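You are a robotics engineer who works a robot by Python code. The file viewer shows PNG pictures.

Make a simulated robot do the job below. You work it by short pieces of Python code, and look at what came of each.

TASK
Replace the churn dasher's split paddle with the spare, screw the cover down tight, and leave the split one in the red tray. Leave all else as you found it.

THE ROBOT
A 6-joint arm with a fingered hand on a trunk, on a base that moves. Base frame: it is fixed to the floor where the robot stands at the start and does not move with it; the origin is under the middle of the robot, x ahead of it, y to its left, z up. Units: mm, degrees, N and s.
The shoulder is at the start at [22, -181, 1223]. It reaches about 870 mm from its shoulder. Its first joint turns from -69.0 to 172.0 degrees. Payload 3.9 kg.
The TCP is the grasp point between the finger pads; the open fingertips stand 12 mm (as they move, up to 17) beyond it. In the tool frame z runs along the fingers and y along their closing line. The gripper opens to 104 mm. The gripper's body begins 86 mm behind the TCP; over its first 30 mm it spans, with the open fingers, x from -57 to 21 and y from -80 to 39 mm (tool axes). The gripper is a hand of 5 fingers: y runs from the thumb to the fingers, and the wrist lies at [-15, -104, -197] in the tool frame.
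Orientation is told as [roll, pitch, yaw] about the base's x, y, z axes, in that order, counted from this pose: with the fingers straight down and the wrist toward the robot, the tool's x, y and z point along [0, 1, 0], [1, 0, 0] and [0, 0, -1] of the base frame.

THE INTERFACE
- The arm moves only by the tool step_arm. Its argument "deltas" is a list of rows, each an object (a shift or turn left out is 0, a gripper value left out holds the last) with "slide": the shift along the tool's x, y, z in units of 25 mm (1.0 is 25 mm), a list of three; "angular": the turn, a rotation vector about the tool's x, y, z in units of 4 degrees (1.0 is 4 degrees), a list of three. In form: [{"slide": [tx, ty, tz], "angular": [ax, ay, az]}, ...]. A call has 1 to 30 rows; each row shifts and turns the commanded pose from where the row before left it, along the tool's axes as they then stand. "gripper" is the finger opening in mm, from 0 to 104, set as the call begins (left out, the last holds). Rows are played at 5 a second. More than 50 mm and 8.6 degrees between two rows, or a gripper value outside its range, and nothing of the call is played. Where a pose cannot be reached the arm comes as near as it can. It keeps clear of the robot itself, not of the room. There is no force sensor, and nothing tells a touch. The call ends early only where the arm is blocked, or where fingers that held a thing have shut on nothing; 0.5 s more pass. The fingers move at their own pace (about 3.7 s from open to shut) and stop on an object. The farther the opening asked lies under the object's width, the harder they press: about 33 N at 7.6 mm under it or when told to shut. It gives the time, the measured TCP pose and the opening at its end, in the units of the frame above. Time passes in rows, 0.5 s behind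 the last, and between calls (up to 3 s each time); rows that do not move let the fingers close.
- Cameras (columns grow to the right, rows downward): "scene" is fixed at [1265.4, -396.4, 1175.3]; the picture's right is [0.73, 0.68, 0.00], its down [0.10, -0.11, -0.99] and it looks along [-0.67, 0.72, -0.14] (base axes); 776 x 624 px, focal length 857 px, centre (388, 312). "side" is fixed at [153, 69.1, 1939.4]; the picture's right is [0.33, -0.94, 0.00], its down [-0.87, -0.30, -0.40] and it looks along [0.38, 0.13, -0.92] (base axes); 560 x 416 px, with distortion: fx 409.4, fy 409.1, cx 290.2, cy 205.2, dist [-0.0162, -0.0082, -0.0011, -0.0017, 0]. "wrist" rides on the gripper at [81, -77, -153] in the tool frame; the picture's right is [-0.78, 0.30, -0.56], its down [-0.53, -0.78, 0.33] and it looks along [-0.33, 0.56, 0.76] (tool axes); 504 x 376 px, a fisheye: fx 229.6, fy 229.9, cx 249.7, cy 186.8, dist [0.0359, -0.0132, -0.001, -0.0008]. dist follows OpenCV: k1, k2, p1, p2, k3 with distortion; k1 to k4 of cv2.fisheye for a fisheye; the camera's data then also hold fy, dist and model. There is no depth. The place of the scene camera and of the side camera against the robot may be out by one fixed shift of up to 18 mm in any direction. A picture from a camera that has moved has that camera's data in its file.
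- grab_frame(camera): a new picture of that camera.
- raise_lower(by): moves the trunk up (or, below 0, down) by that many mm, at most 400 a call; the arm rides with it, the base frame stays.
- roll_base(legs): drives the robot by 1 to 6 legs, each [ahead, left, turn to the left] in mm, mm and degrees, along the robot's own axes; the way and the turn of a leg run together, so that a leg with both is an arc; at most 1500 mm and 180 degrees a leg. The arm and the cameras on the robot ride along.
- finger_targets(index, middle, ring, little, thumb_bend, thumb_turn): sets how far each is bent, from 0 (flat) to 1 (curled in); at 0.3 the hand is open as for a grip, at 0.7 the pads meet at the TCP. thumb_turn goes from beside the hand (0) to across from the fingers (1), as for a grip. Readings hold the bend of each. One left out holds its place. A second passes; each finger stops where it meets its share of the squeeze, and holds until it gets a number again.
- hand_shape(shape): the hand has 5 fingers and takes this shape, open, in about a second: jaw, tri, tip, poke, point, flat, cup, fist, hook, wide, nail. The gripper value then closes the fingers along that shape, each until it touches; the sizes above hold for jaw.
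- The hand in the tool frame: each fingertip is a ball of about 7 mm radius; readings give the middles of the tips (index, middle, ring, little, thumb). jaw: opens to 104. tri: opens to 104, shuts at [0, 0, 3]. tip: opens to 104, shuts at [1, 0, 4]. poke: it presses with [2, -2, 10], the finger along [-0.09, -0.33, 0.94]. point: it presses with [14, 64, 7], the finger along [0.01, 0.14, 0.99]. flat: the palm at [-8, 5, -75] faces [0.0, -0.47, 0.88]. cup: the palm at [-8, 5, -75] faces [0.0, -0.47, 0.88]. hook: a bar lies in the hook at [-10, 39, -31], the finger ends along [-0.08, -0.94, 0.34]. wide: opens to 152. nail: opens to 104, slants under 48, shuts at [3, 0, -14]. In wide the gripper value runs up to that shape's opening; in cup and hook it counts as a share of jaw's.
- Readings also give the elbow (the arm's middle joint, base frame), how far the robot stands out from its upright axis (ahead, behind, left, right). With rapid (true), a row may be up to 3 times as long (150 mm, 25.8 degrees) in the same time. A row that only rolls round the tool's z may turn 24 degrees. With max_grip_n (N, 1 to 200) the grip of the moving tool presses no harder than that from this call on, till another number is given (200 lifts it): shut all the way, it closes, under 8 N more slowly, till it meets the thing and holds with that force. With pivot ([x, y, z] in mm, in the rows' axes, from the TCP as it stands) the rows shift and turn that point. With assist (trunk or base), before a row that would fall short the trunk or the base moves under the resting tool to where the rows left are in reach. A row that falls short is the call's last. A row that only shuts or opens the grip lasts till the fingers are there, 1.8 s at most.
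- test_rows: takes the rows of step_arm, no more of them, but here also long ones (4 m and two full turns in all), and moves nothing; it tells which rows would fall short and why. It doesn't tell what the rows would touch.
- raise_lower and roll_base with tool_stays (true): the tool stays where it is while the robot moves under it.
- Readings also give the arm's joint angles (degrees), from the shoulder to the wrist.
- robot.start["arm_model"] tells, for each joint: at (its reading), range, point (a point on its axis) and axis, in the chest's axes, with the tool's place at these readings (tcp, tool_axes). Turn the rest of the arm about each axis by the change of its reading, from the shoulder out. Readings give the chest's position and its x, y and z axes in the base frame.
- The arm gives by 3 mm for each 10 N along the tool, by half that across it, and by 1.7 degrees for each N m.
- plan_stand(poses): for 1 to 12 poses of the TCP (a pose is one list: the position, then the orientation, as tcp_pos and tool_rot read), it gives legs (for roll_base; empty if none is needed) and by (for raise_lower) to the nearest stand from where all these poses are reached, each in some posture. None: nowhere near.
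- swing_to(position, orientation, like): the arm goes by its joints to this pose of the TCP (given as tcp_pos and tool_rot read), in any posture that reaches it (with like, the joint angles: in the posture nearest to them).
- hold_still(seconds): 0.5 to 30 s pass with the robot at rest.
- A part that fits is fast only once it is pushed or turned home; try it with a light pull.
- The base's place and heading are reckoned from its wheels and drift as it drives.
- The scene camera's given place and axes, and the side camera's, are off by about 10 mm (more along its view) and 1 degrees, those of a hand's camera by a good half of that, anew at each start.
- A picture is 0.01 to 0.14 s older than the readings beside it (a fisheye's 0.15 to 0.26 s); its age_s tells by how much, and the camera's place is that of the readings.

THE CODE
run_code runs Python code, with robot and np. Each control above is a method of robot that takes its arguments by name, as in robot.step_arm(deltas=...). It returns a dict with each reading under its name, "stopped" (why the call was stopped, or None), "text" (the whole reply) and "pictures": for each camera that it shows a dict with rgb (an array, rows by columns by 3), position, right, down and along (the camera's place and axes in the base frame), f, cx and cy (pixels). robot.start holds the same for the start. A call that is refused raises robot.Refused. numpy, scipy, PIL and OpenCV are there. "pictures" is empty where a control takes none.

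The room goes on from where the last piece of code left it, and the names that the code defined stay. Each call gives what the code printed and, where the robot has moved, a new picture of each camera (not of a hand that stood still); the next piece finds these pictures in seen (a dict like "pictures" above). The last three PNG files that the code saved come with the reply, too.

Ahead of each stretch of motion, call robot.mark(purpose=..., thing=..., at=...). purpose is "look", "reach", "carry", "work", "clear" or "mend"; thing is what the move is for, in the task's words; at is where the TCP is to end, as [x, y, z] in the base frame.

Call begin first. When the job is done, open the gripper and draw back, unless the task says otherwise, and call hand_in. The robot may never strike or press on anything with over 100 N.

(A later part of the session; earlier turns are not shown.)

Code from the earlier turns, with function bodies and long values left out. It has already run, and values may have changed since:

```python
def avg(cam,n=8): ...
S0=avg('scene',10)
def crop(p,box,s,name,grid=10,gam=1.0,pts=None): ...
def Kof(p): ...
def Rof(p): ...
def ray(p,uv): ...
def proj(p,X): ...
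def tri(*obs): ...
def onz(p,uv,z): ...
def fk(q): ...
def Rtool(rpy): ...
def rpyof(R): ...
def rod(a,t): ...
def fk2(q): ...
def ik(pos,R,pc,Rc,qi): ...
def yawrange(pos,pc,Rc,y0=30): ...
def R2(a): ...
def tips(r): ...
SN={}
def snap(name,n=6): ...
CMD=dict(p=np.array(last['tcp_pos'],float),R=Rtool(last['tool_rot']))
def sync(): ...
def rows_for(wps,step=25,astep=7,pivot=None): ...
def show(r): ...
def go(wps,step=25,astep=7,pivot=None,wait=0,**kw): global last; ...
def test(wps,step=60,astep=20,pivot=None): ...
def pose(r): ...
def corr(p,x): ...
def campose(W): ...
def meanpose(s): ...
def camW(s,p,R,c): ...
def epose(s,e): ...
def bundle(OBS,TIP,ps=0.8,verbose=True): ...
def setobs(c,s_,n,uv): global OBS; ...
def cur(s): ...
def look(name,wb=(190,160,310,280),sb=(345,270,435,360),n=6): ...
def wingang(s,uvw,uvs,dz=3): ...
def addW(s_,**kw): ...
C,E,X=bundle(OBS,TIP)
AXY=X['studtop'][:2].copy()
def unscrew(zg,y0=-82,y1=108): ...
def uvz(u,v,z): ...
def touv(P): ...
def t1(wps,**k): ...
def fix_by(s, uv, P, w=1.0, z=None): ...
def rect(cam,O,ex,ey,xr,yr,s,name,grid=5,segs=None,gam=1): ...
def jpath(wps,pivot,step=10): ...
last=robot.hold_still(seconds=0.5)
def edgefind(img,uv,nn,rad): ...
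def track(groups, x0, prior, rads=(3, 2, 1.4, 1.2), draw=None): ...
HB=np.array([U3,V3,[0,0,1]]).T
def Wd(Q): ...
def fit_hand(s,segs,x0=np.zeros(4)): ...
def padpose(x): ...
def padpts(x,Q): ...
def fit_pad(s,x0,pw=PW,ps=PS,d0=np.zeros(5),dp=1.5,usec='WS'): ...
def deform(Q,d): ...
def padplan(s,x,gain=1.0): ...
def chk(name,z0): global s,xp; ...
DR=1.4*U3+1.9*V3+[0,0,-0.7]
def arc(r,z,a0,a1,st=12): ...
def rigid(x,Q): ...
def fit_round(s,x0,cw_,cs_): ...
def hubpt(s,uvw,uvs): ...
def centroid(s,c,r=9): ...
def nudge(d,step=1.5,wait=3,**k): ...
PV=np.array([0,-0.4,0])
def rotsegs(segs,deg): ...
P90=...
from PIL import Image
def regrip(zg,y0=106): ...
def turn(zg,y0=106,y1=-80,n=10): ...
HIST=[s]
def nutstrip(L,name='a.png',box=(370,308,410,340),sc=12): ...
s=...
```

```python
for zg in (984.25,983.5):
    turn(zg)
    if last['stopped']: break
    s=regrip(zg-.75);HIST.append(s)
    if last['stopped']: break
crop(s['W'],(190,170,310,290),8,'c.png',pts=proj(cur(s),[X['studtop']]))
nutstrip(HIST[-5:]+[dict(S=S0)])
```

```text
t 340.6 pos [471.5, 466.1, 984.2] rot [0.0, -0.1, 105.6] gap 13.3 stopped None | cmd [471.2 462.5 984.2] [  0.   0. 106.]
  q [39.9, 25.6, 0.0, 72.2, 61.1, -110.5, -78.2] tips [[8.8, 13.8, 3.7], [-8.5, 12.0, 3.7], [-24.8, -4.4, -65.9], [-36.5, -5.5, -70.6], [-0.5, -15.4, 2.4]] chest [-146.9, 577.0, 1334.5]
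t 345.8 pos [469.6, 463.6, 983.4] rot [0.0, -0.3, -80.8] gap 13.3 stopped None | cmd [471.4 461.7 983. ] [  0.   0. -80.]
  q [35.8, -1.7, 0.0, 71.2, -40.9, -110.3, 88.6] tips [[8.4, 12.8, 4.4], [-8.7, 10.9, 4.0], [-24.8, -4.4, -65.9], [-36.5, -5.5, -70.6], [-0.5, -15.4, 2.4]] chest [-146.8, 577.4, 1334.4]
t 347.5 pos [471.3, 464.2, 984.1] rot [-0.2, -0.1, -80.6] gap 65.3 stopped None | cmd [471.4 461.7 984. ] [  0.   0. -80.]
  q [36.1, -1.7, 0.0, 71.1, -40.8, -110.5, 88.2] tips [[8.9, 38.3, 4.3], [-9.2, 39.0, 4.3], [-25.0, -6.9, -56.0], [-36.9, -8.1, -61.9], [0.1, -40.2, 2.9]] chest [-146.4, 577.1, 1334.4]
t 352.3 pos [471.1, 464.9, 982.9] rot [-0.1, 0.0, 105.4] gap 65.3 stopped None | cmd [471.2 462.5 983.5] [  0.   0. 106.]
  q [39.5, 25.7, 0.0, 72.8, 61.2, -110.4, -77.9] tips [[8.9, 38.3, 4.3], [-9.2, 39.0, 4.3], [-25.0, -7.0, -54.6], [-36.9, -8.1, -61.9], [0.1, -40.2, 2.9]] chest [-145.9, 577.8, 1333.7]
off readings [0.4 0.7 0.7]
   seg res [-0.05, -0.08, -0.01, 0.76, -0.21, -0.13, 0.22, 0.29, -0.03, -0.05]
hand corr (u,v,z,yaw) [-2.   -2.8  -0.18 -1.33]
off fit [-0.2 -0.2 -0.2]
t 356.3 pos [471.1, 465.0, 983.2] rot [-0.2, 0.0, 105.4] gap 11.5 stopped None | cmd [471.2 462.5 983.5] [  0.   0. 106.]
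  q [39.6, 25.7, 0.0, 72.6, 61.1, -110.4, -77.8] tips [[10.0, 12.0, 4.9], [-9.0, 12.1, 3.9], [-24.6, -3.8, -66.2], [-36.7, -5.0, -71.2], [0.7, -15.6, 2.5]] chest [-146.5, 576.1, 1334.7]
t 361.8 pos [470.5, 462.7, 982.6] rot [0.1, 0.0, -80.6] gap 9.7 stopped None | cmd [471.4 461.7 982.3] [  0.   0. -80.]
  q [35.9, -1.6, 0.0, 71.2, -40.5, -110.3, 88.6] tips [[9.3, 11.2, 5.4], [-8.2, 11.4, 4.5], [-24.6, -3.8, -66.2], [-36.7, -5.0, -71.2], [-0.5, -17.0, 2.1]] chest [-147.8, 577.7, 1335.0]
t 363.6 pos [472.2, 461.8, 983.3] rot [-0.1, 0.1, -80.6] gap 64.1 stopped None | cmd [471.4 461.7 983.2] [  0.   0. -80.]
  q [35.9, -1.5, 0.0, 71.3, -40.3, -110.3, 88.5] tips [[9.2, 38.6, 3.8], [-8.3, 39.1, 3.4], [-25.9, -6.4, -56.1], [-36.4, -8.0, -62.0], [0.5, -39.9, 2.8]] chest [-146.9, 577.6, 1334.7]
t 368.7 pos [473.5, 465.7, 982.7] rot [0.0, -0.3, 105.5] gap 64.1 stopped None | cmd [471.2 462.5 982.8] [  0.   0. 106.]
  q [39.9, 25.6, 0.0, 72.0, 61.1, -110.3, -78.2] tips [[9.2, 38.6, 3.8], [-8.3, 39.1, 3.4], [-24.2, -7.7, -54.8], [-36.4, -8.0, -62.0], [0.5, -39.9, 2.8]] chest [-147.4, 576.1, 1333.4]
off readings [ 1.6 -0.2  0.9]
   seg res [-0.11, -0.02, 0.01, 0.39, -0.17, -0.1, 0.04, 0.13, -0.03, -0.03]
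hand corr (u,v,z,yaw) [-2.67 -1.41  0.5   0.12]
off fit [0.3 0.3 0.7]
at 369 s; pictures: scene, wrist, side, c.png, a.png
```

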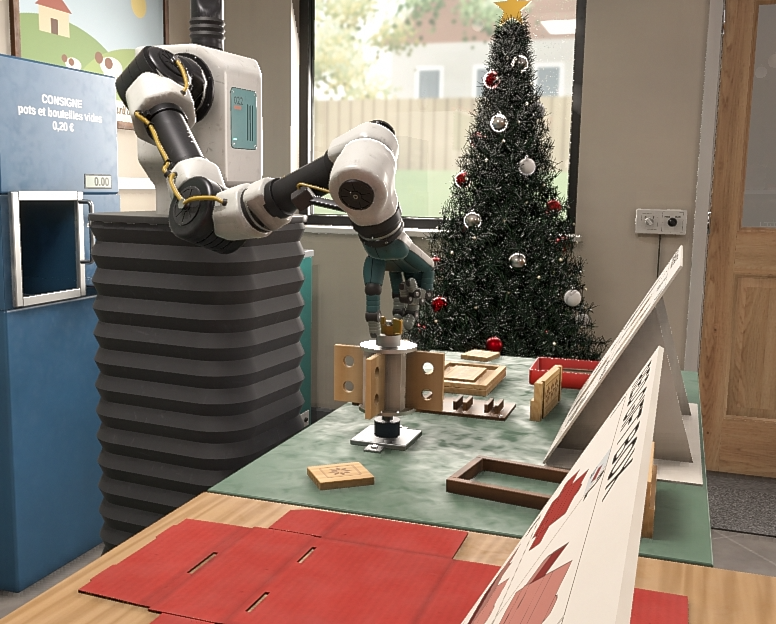

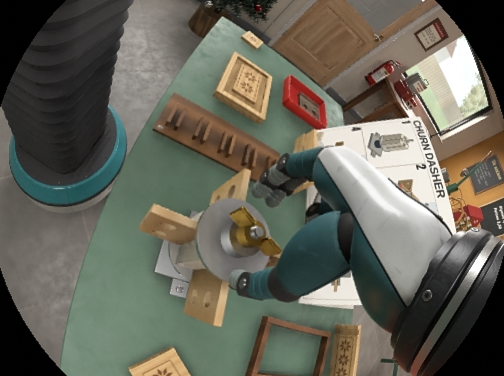

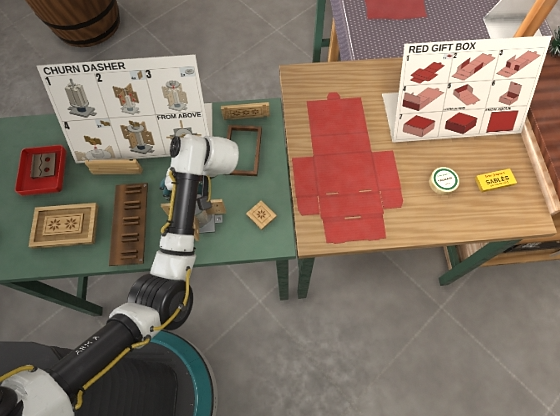

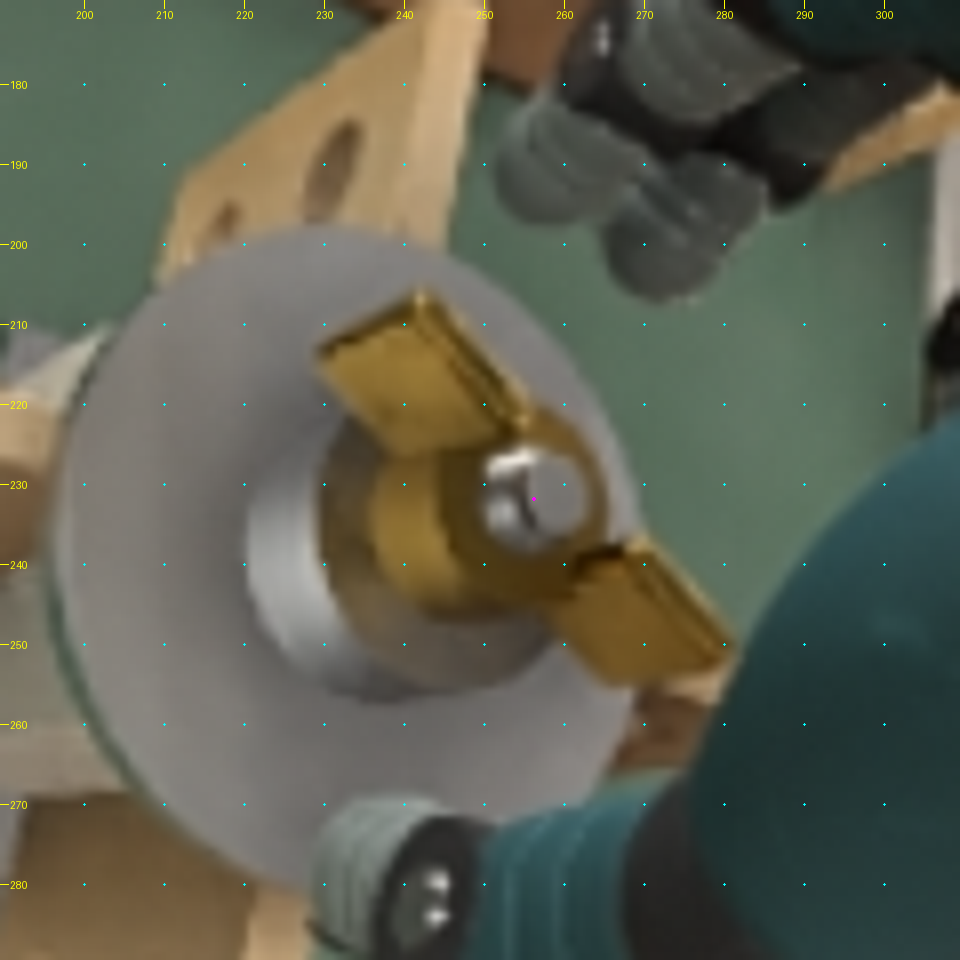

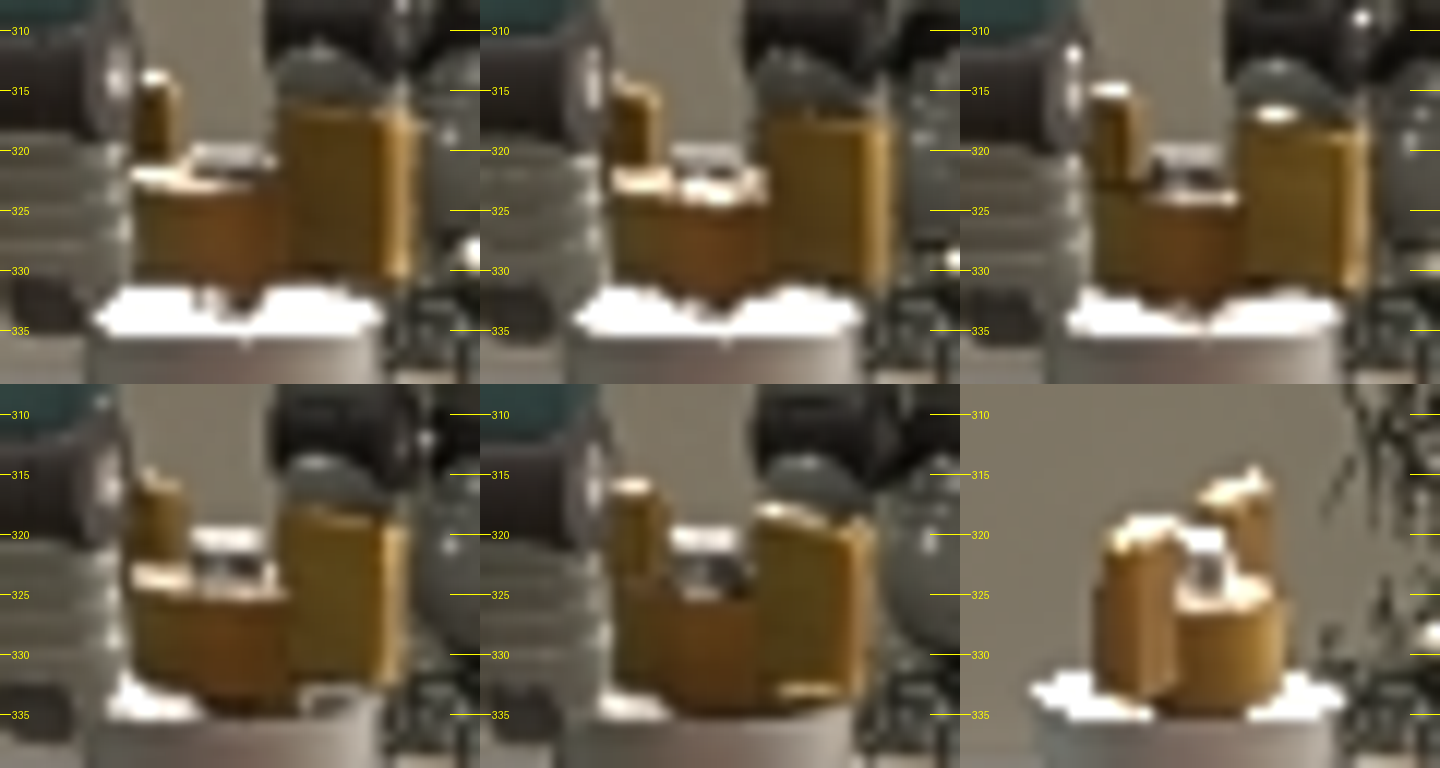

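```python
for q,a,b in ((HIST[0],(239.5,209.5),(282.5,243)),(HIST[1],(238.5,213),(283,245.5)),(HIST[4],(240.5,208.3),(282.3,247)),(HIST[6],(242,206.8),(280.3,250.8))):
    cw=camW(q,*q['tp'],C[0])
    for z in (992,996):
        A_=onz(cw,a,z);B_=onz(cw,b,z);print(z,(np.degrees(np.arctan2(*(A_-B_)[1::-1]))-90)%180,np.linalg.norm(A_-B_),touv((A_+B_)/2))
```

```text
992 99.77046460590236 48.90940604832571 [  3.2   3.3 992. ]
996 99.81930063875791 47.49578928705156 [  0.4   1.4 996. ]
992 101.21884228126885 49.34288195879932 [  2.7   2.8 992. ]
996 101.16950192308292 48.00937408465139 [ -0.    1.1 996. ]
992 94.22772740943992 48.83287826864196 [  1.2   1.6 992. ]
996 94.22303706394655 47.529043752215316 [ -1.6  -0.3 996. ]
992 86.79383607548047 48.27556317641462 [  0.1   0.7 992. ]
996 86.82016988013575 46.87216658103188 [ -2.6  -1.1 996. ]
at 369 s; pictures: none, as the robot has not moved
```

```python
zg=982.8
robot.mark(purpose='work',thing='wing nut (screw the cover down tight)',at=[*map(float,AXY),zg-1])
go([([*AXY,zg],[0,0,94])],pivot=PV,gripper=0,wait=7,max_grip_n=14)
go([([*AXY,zg-.5],[0,0,15])],pivot=PV,astep=8,wait=1)
s=look('s60',wb=(190,170,310,290), sb=(355,290,425,360))
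print(touv(meanpose(s)[0]-DR), touv(CMD['p']))
```

```text
t 371.0 pos [473.2, 465.3, 982.2] rot [0.0, 0.1, 93.4] gap 14.5 stopped None | cmd [471.3 462.5 982.8] [ 0.  0. 94.]
  q [34.6, 27.8, 0.0, 79.9, 62.2, -103.4, -65.5] tips [[9.2, 13.9, 4.6], [-8.2, 12.7, 4.1], [-25.1, -6.6, -57.7], [-36.0, -8.2, -62.9], [0.2, -16.0, 3.5]] chest [-147.4, 576.2, 1333.4]
t 373.5 pos [471.2, 464.1, 982.4] rot [0.1, -0.2, 14.2] gap 12.7 stopped None | cmd [471.7 462.2 982.3] [ 0.  0. 15.]
  q [16.8, 17.4, 0.0, 105.5, 12.6, -84.8, 9.7] tips [[9.1, 12.6, 3.9], [-8.4, 11.8, 4.3], [-25.3, -4.7, -66.5], [-37.0, -4.8, -70.1], [-0.4, -16.3, 2.2]] chest [-147.1, 577.7, 1334.8]
  campose [472.1 464.  981.6] [-0.07 -0.23 14.16]
[ -0.3  -0.3 982.7] [  0.4  -0.1 982.3]
at 373 s; pictures: scene, wrist, side, a.png, b.png
```

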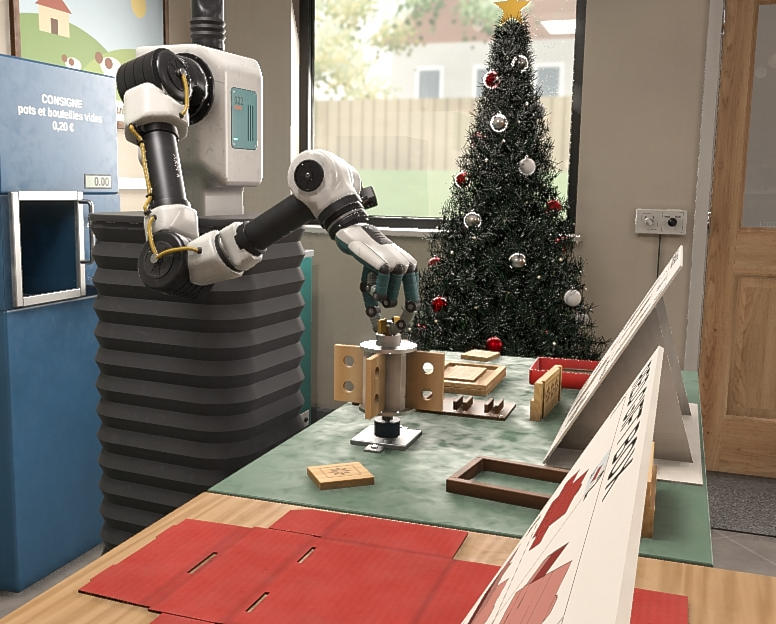

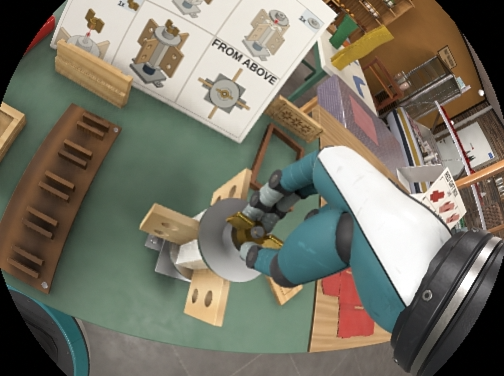

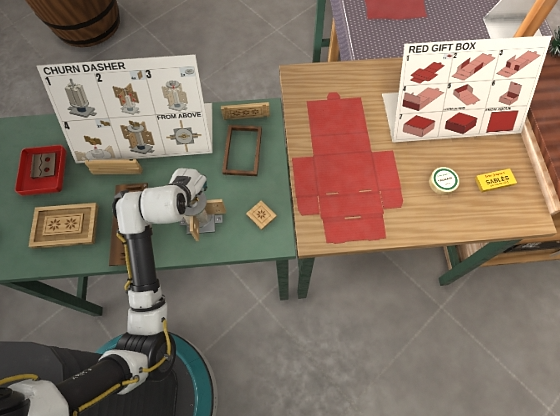

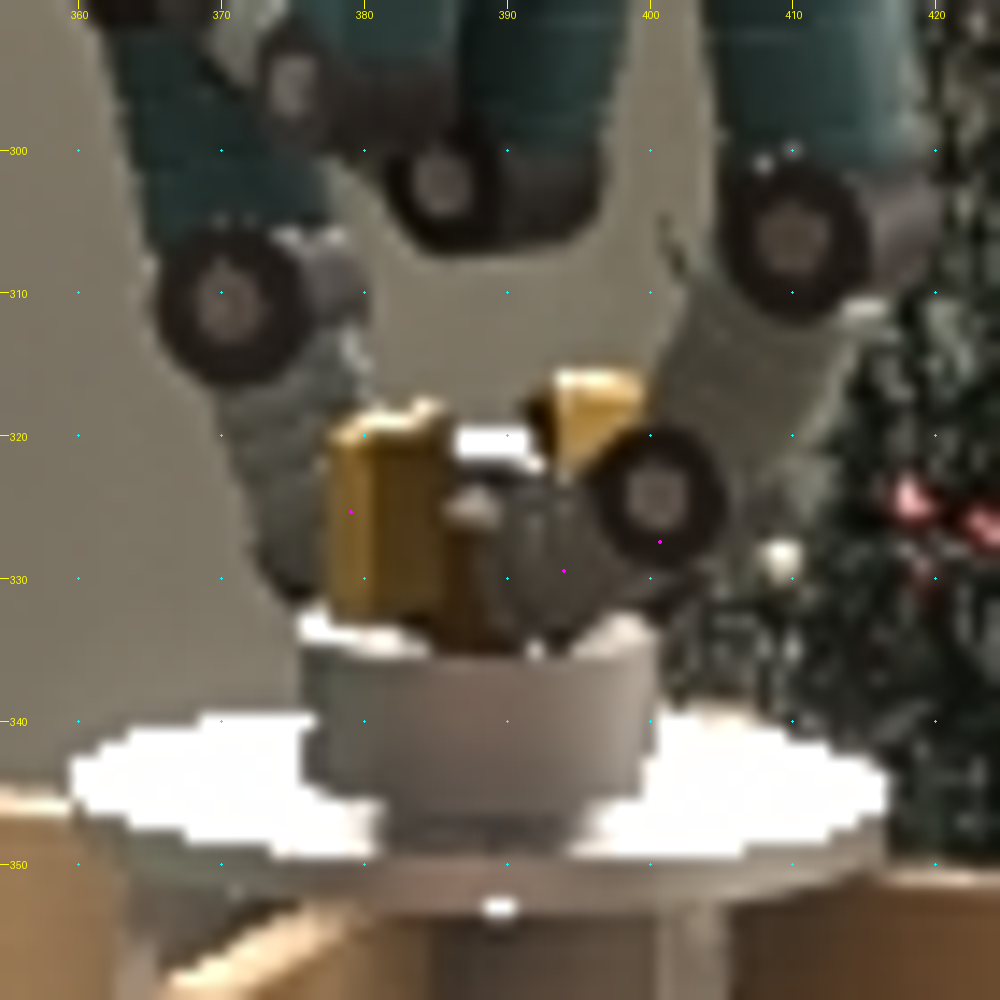

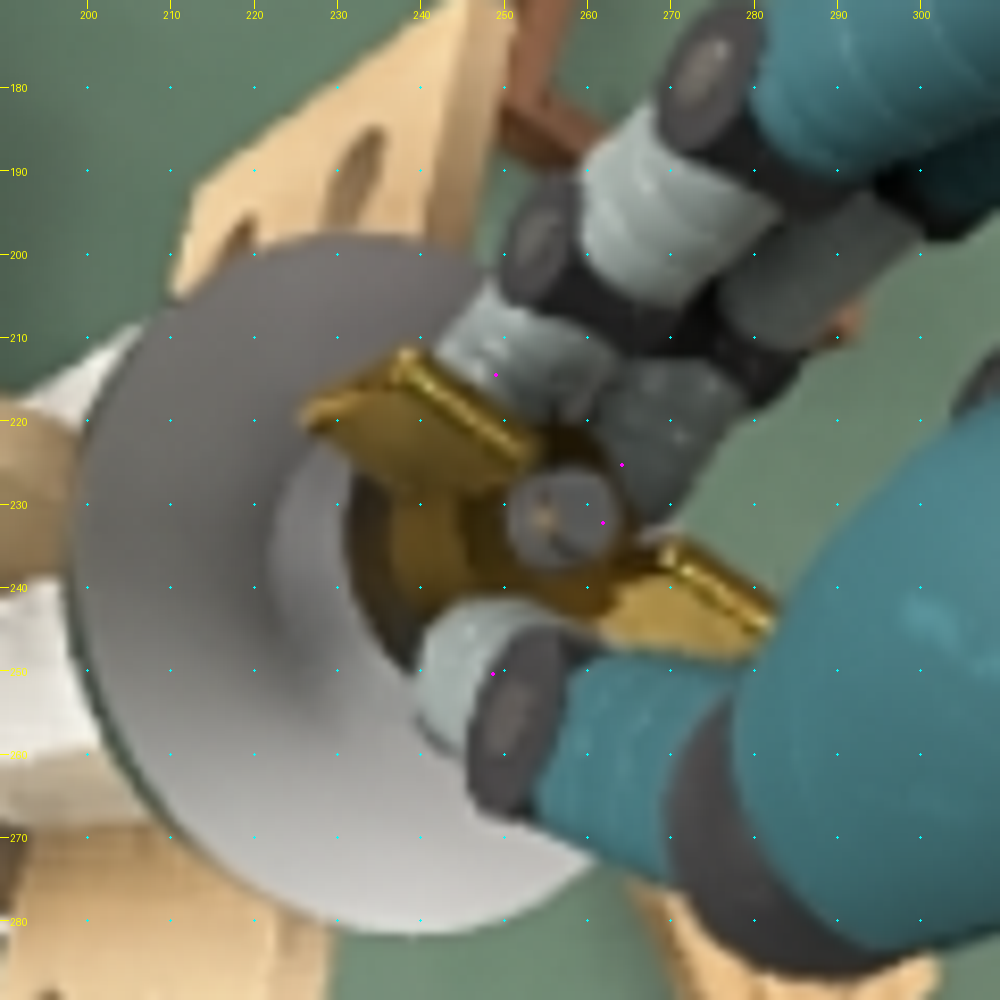

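```python
go([([*AXY,zg-1.0],[0,0,-79.5])],pivot=PV,astep=7,wait=1)
s=look('s61',wb=(190,170,310,290), sb=(355,290,425,360))
print(touv(meanpose(s)[0]-DR), touv(CMD['p']))
```

```text
t 376.6 pos [470.2, 462.8, 982.0] rot [0.2, -0.3, -80.0] gap 13.0 stopped None | cmd [471.4 461.7 981.8] [  0.    0.  -79.5]
  q [35.5, -1.7, 0.0, 71.6, -40.8, -109.8, 88.0] tips [[8.3, 11.5, 4.0], [-8.6, 10.0, 4.4], [-25.3, -4.7, -66.5], [-37.0, -4.8, -70.1], [-1.2, -16.1, 3.8]] chest [-147.3, 578.0, 1334.8]
  campose [471.3 464.8 982.2] [  0.15  -0.32 -80.08]
[ -1.2  -0.1 982.8] [ -0.1  -0.4 981.8]
at 377 s; pictures: scene, wrist, side, a.png, b.png
```

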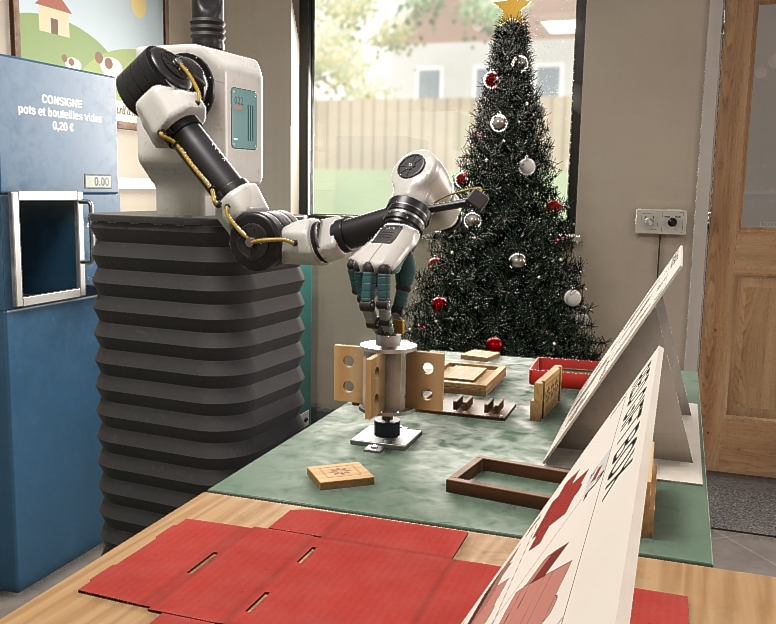

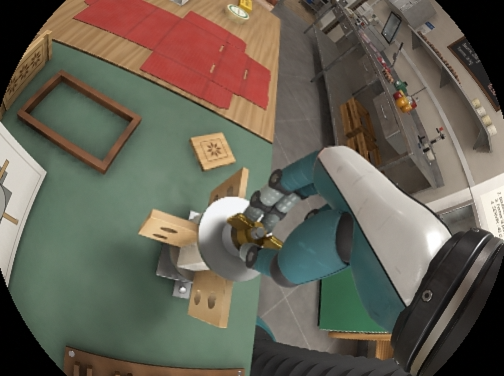

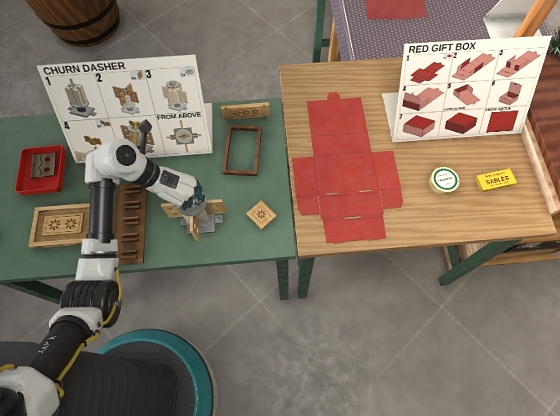

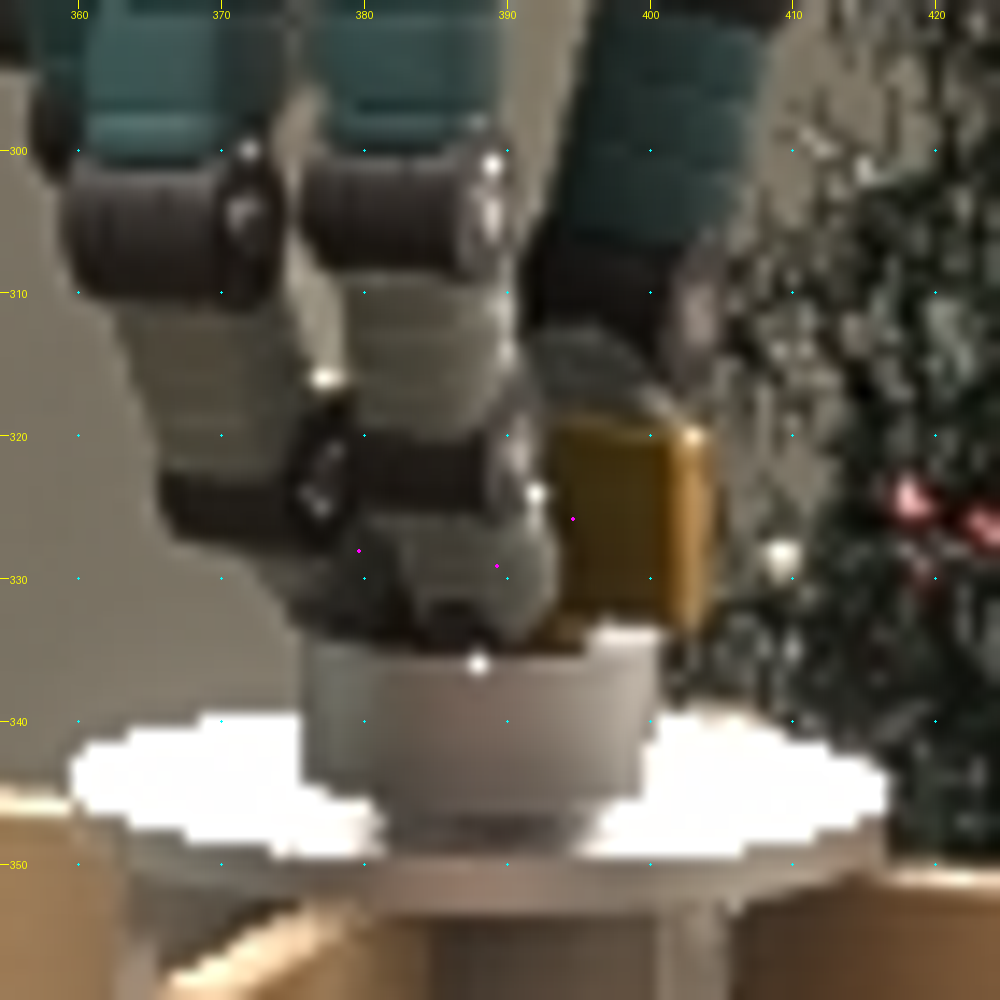

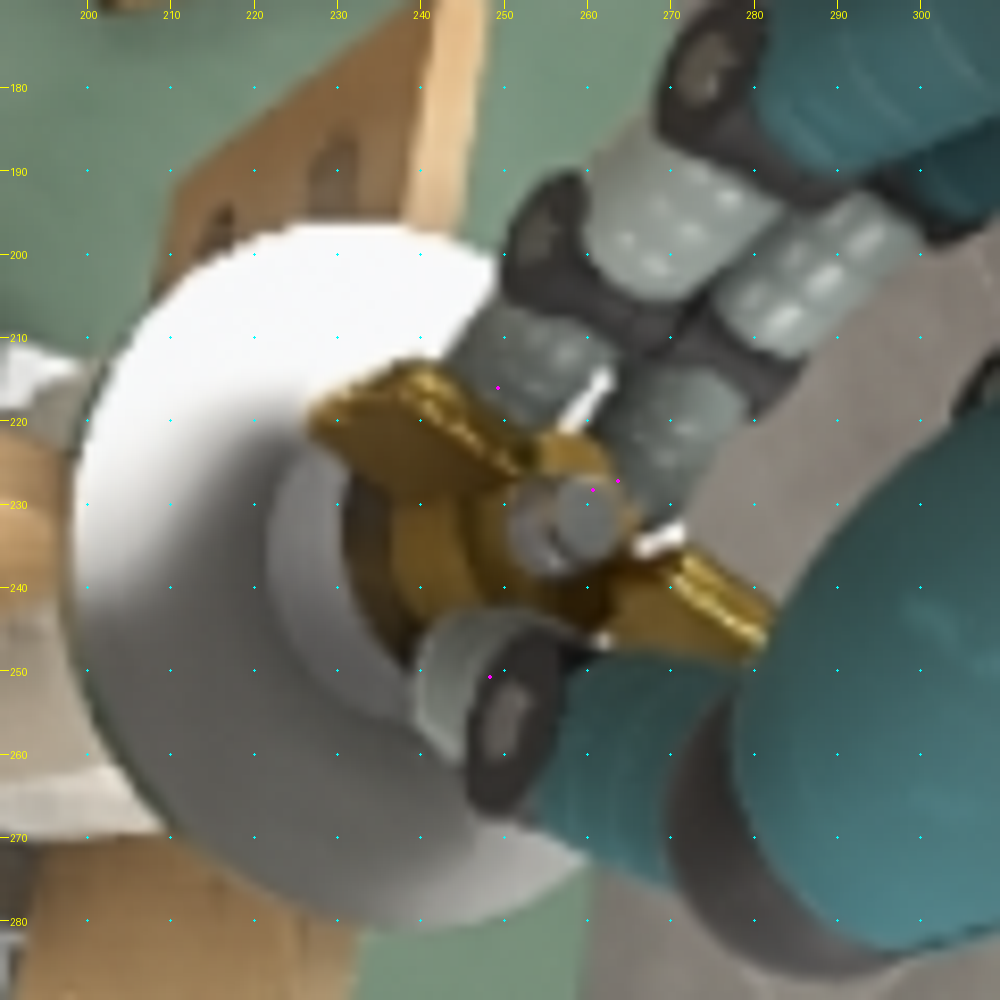

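```python
zg=982.2
s=regrip(zg,y0=101);HIST.append(s)
nutstrip(HIST[-2:]+[dict(S=S0)],'c.png')
robot.mark(purpose='work',thing='wing nut (screw the cover down tight)',at=[*map(float,AXY),zg-.5])
go([([*AXY,zg],[0,0,101])],pivot=PV,gripper=0,wait=8,max_grip_n=16)
go([([*AXY,zg-.3],[0,0,66])],pivot=PV,astep=6,wait=1)
s=look('s62',wb=(190,170,310,290), sb=(355,290,425,360))
print(touv(meanpose(s)[0]-DR), touv(CMD['p']))
```

```text
t 378.9 pos [472.7, 464.0, 983.9] rot [0.2, -0.1, -79.9] gap 63.6 stopped None | cmd [471.4 461.7 982.7] [  0.    0.  -79.5]
  q [35.8, -1.6, 0.0, 71.6, -40.6, -109.9, 87.9] tips [[8.9, 38.6, 3.5], [-8.5, 39.1, 4.9], [-24.4, -7.3, -56.4], [-37.0, -8.2, -62.0], [-0.2, -40.3, 3.2]] chest [-147.0, 577.8, 1334.8]
t 384.1 pos [472.4, 464.9, 983.3] rot [-0.1, -0.2, 100.3] gap 63.6 stopped None | cmd [471.3 462.5 982.2] [  0.   0. 101.]
  q [37.7, 26.6, 0.0, 75.4, 62.0, -107.4, -72.7] tips [[8.9, 38.6, 3.5], [-8.5, 39.1, 4.9], [-24.4, -7.3, -56.4], [-37.0, -8.2, -62.0], [-0.2, -40.3, 3.2]] chest [-146.4, 576.9, 1334.5]
off readings [1.1 0.5 2.1]
   seg res [-0.13, -0.03, 0.02, 0.03, -0.31, -0.19, 0.09, 0.22, -0.0, -0.09]
hand corr (u,v,z,yaw) [-2.34 -2.51  0.26  0.1 ]
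off fit [ 0.2 -0.1  1.7]
t 386.3 pos [472.5, 464.5, 981.2] rot [-0.1, -0.3, 100.2] gap 17.2 stopped None | cmd [471.3 462.5 982.2] [  0.   0. 101.]
  q [37.7, 26.6, 0.0, 75.1, 62.0, -107.2, -72.9] tips [[8.4, 13.4, 4.5], [-8.8, 15.3, 3.7], [-25.3, -6.7, -57.0], [-35.8, -7.7, -63.4], [0.7, -16.7, 3.0]] chest [-146.5, 576.2, 1335.4]
t 388.2 pos [470.0, 463.7, 980.2] rot [0.4, -0.1, 65.5] gap 14.7 stopped None | cmd [471.5 462.4 981.9] [ 0.  0. 66.]
  q [23.9, 30.1, 0.0, 94.4, 55.5, -88.7, -36.8] tips [[8.6, 13.2, 4.0], [-11.0, 12.3, 3.7], [-25.3, -3.7, -66.0], [-36.5, -5.8, -69.8], [-2.3, -15.6, 2.9]] chest [-149.1, 575.6, 1333.7]
  campose [470.3 464.7 980.9] [ 0.46 -0.24 65.37]
[ -1.6   0.5 981.2] [  0.3   0.3 981.9]
at 388 s; pictures: scene, wrist, side, c.png, a.png, b.png
```

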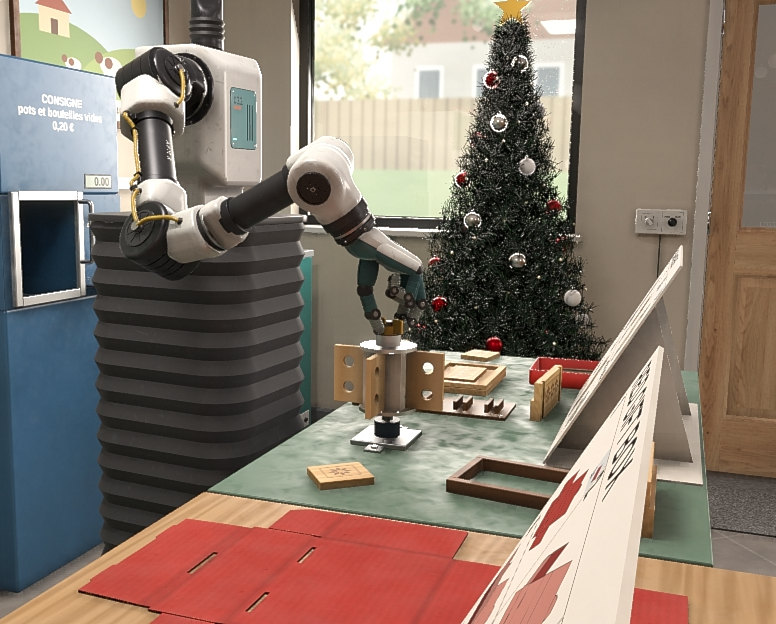

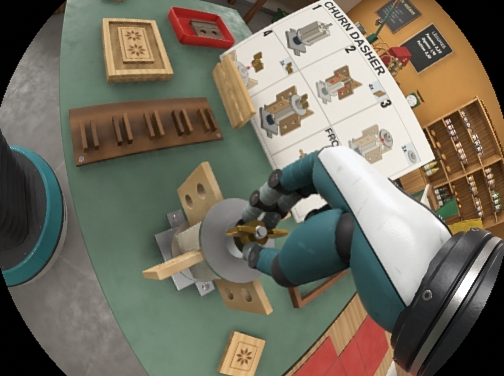

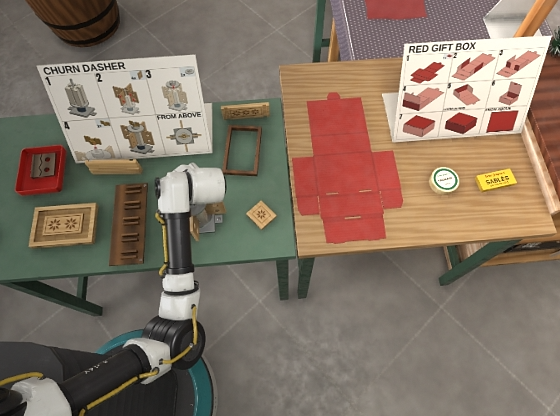

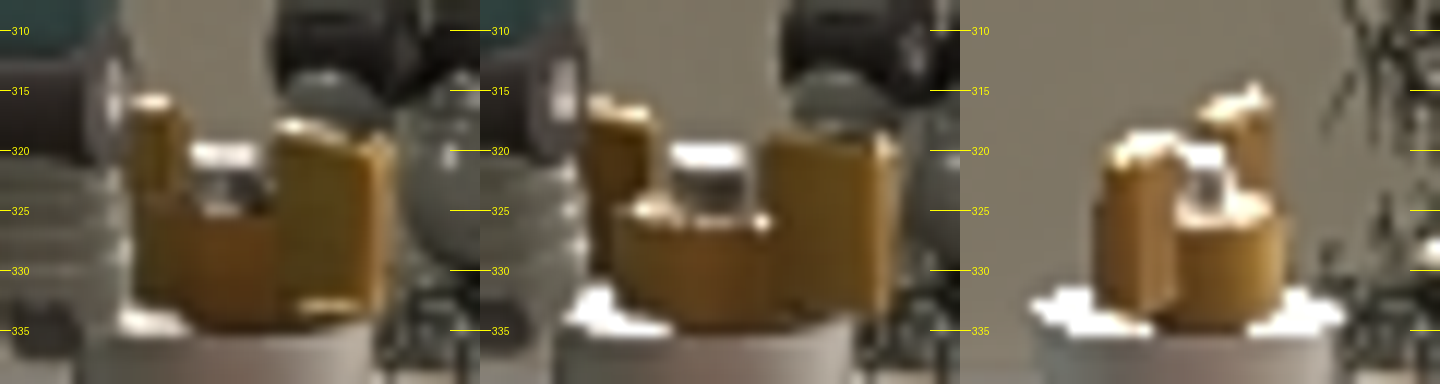

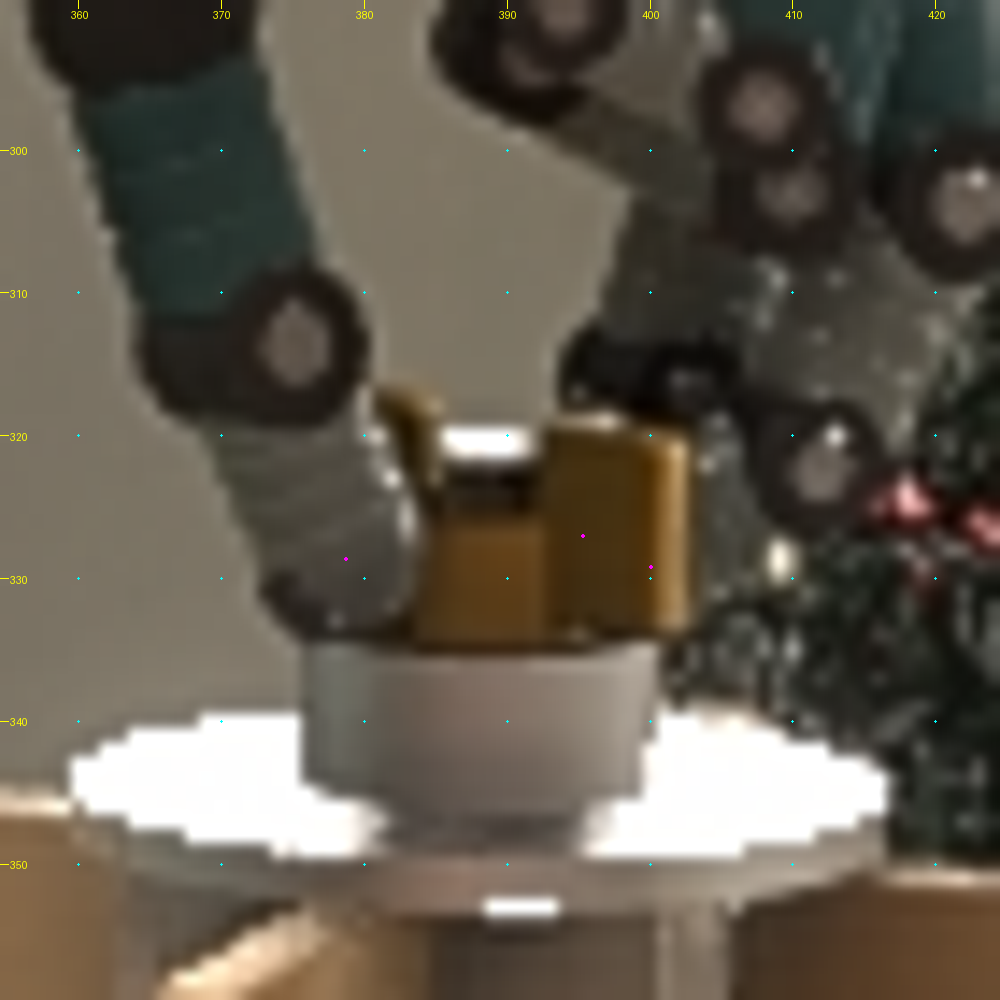

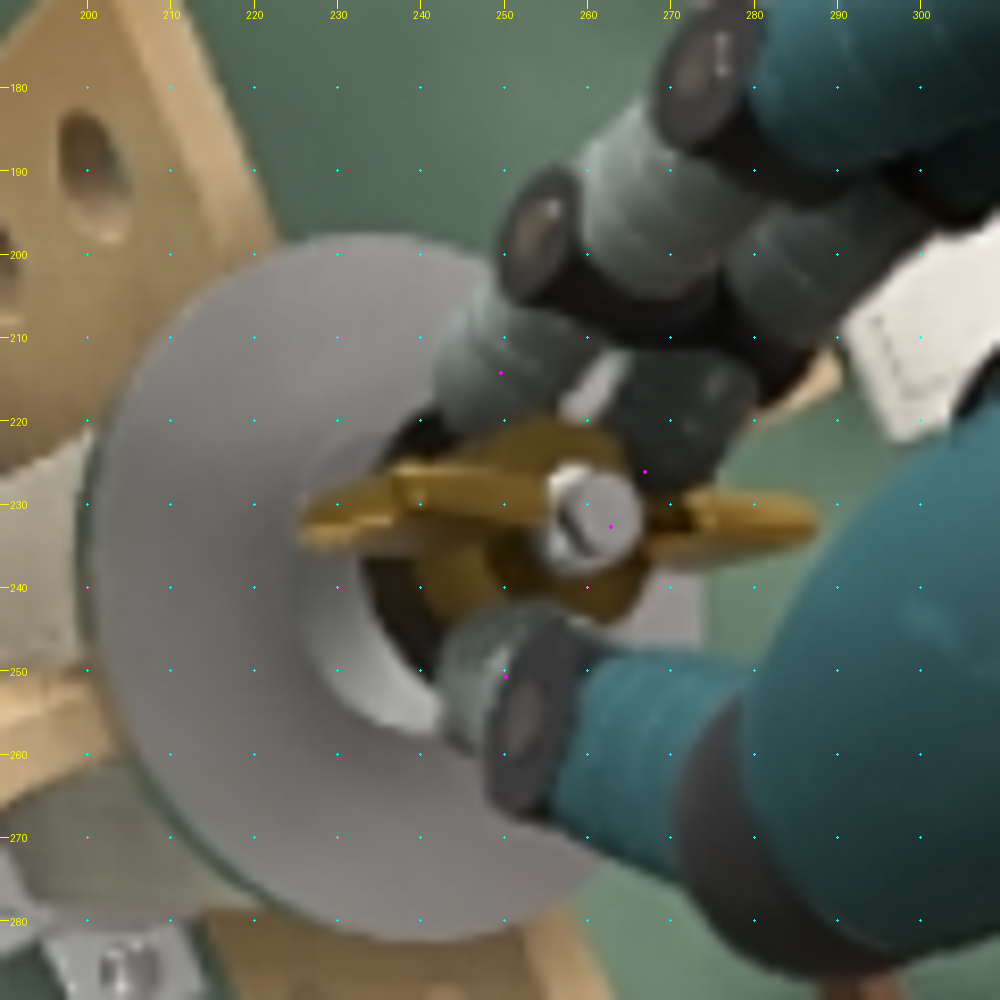

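```python
def wa(q,a,b,z=992):
    cw=cur(q);A_=onz(cw,a,z);B_=onz(cw,b,z);return round((np.degrees(np.arctan2(*(A_-B_)[1::-1]))-90)%180,1),np.linalg.norm(A_-B_).round(1),touv((A_+B_)/2-DR)
print(wa(s,(237,227.5),(287,231.3)))
crop(HIST[-1]['W'],(190,170,310,290),8,'c.png')
print([ (k,SN[k]['r']['t'],SN[k]['r']['tool_rot'][2],SN[k]['r']['finger_gap']) for k in list(SN)[:16]])
```

```text
(np.float64(90.0), np.float64(48.6), array([ -2.1,   0.1, 992.7]))
[('s1', 5.9, 20.1, 103.6), ('s2', 9.9, 26.8, 49.7), ('s3', 12.0, 25.3, 36.5), ('s4', 16.2, 64.8, 11.0), ('s5', 18.1, 110.1, 12.9), ('s6', 25.0, -80.2, 65.0), ('s7', 32.5, 101.9, 12.9), ('s8', 33.6, 101.7, 12.8), ('s9', 40.1, -80.2, 63.7), ('s10', 48.0, 103.8, 12.9), ('s11', 64.1, 104.0, 11.4), ('s12', 80.1, 104.0, 11.4), ('tmp', 384.1, 100.3, 63.6), ('s13', 94.9, 108.2, 12.0), ('s14', 109.7, 108.0, 13.1), ('s15', 110.6, 110.2, 12.9)]
at 388 s; pictures: c.png
```

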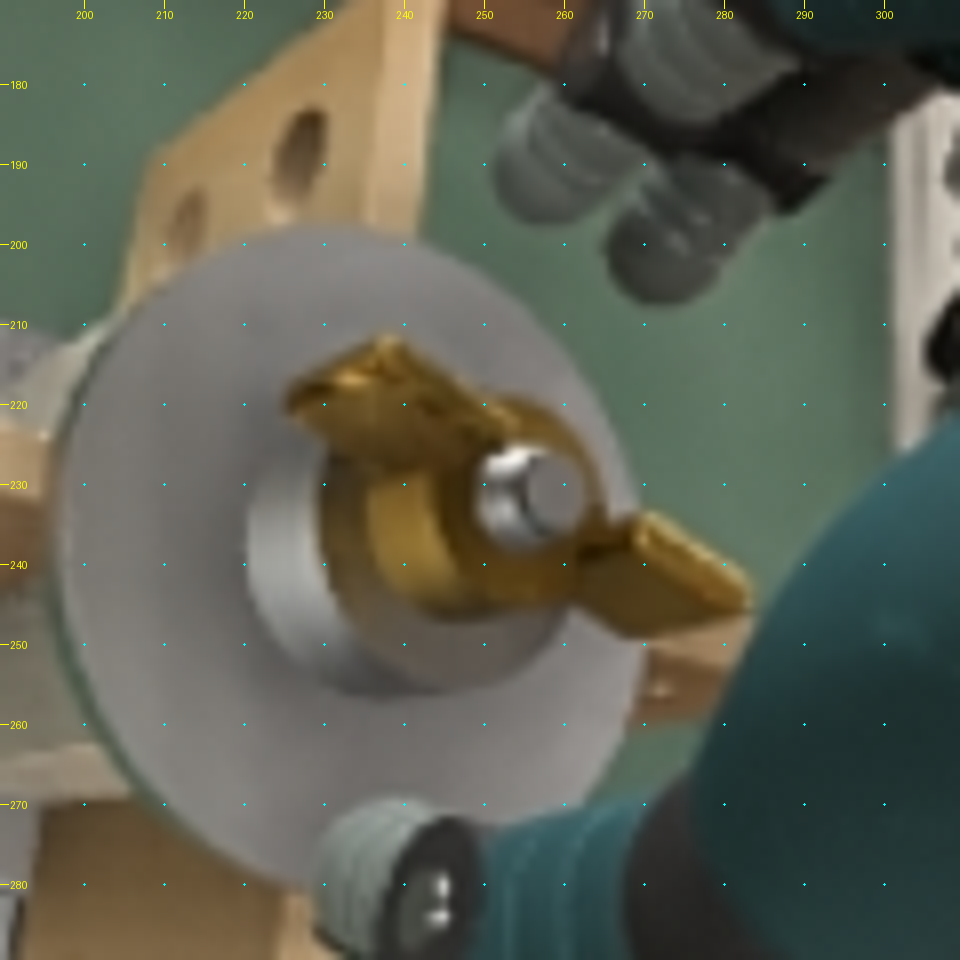

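```python
print(wa(HIST[-1],(237.8,213),(283,244.3)))
go([([*AXY,zg+.5],[0,0,52])],pivot=PV,astep=2.5,wait=2,gripper=0,max_grip_n=28)
s=look('s63',wb=(190,170,310,290), sb=(355,290,425,360))
print(touv(meanpose(s)[0]-DR), touv(CMD['p']))
```

```text
(np.float64(97.3), np.float64(48.3), array([  0.8,   0.9, 992.7]))
t 390.0 pos [470.8, 464.0, 982.5] rot [0.0, -0.3, 51.7] gap 9.9 stopped None | cmd [471.6 462.4 982.7] [ 0.  0. 52.]
  q [20.0, 28.8, 0.0, 100.0, 46.4, -84.5, -22.8] tips [[13.8, 8.8, 3.6], [-8.9, 12.6, 2.7], [-25.3, -3.7, -66.0], [-36.5, -5.8, -69.8], [-2.3, -15.6, 2.9]] chest [-146.3, 576.2, 1334.4]
  campose [471.1 465.2 981.1] [ 0.1  -0.36 51.86]
[ -0.7   0.6 982.5] [  0.4   0.2 982.7]
at 390 s; pictures: scene, wrist, side, a.png, b.png
```

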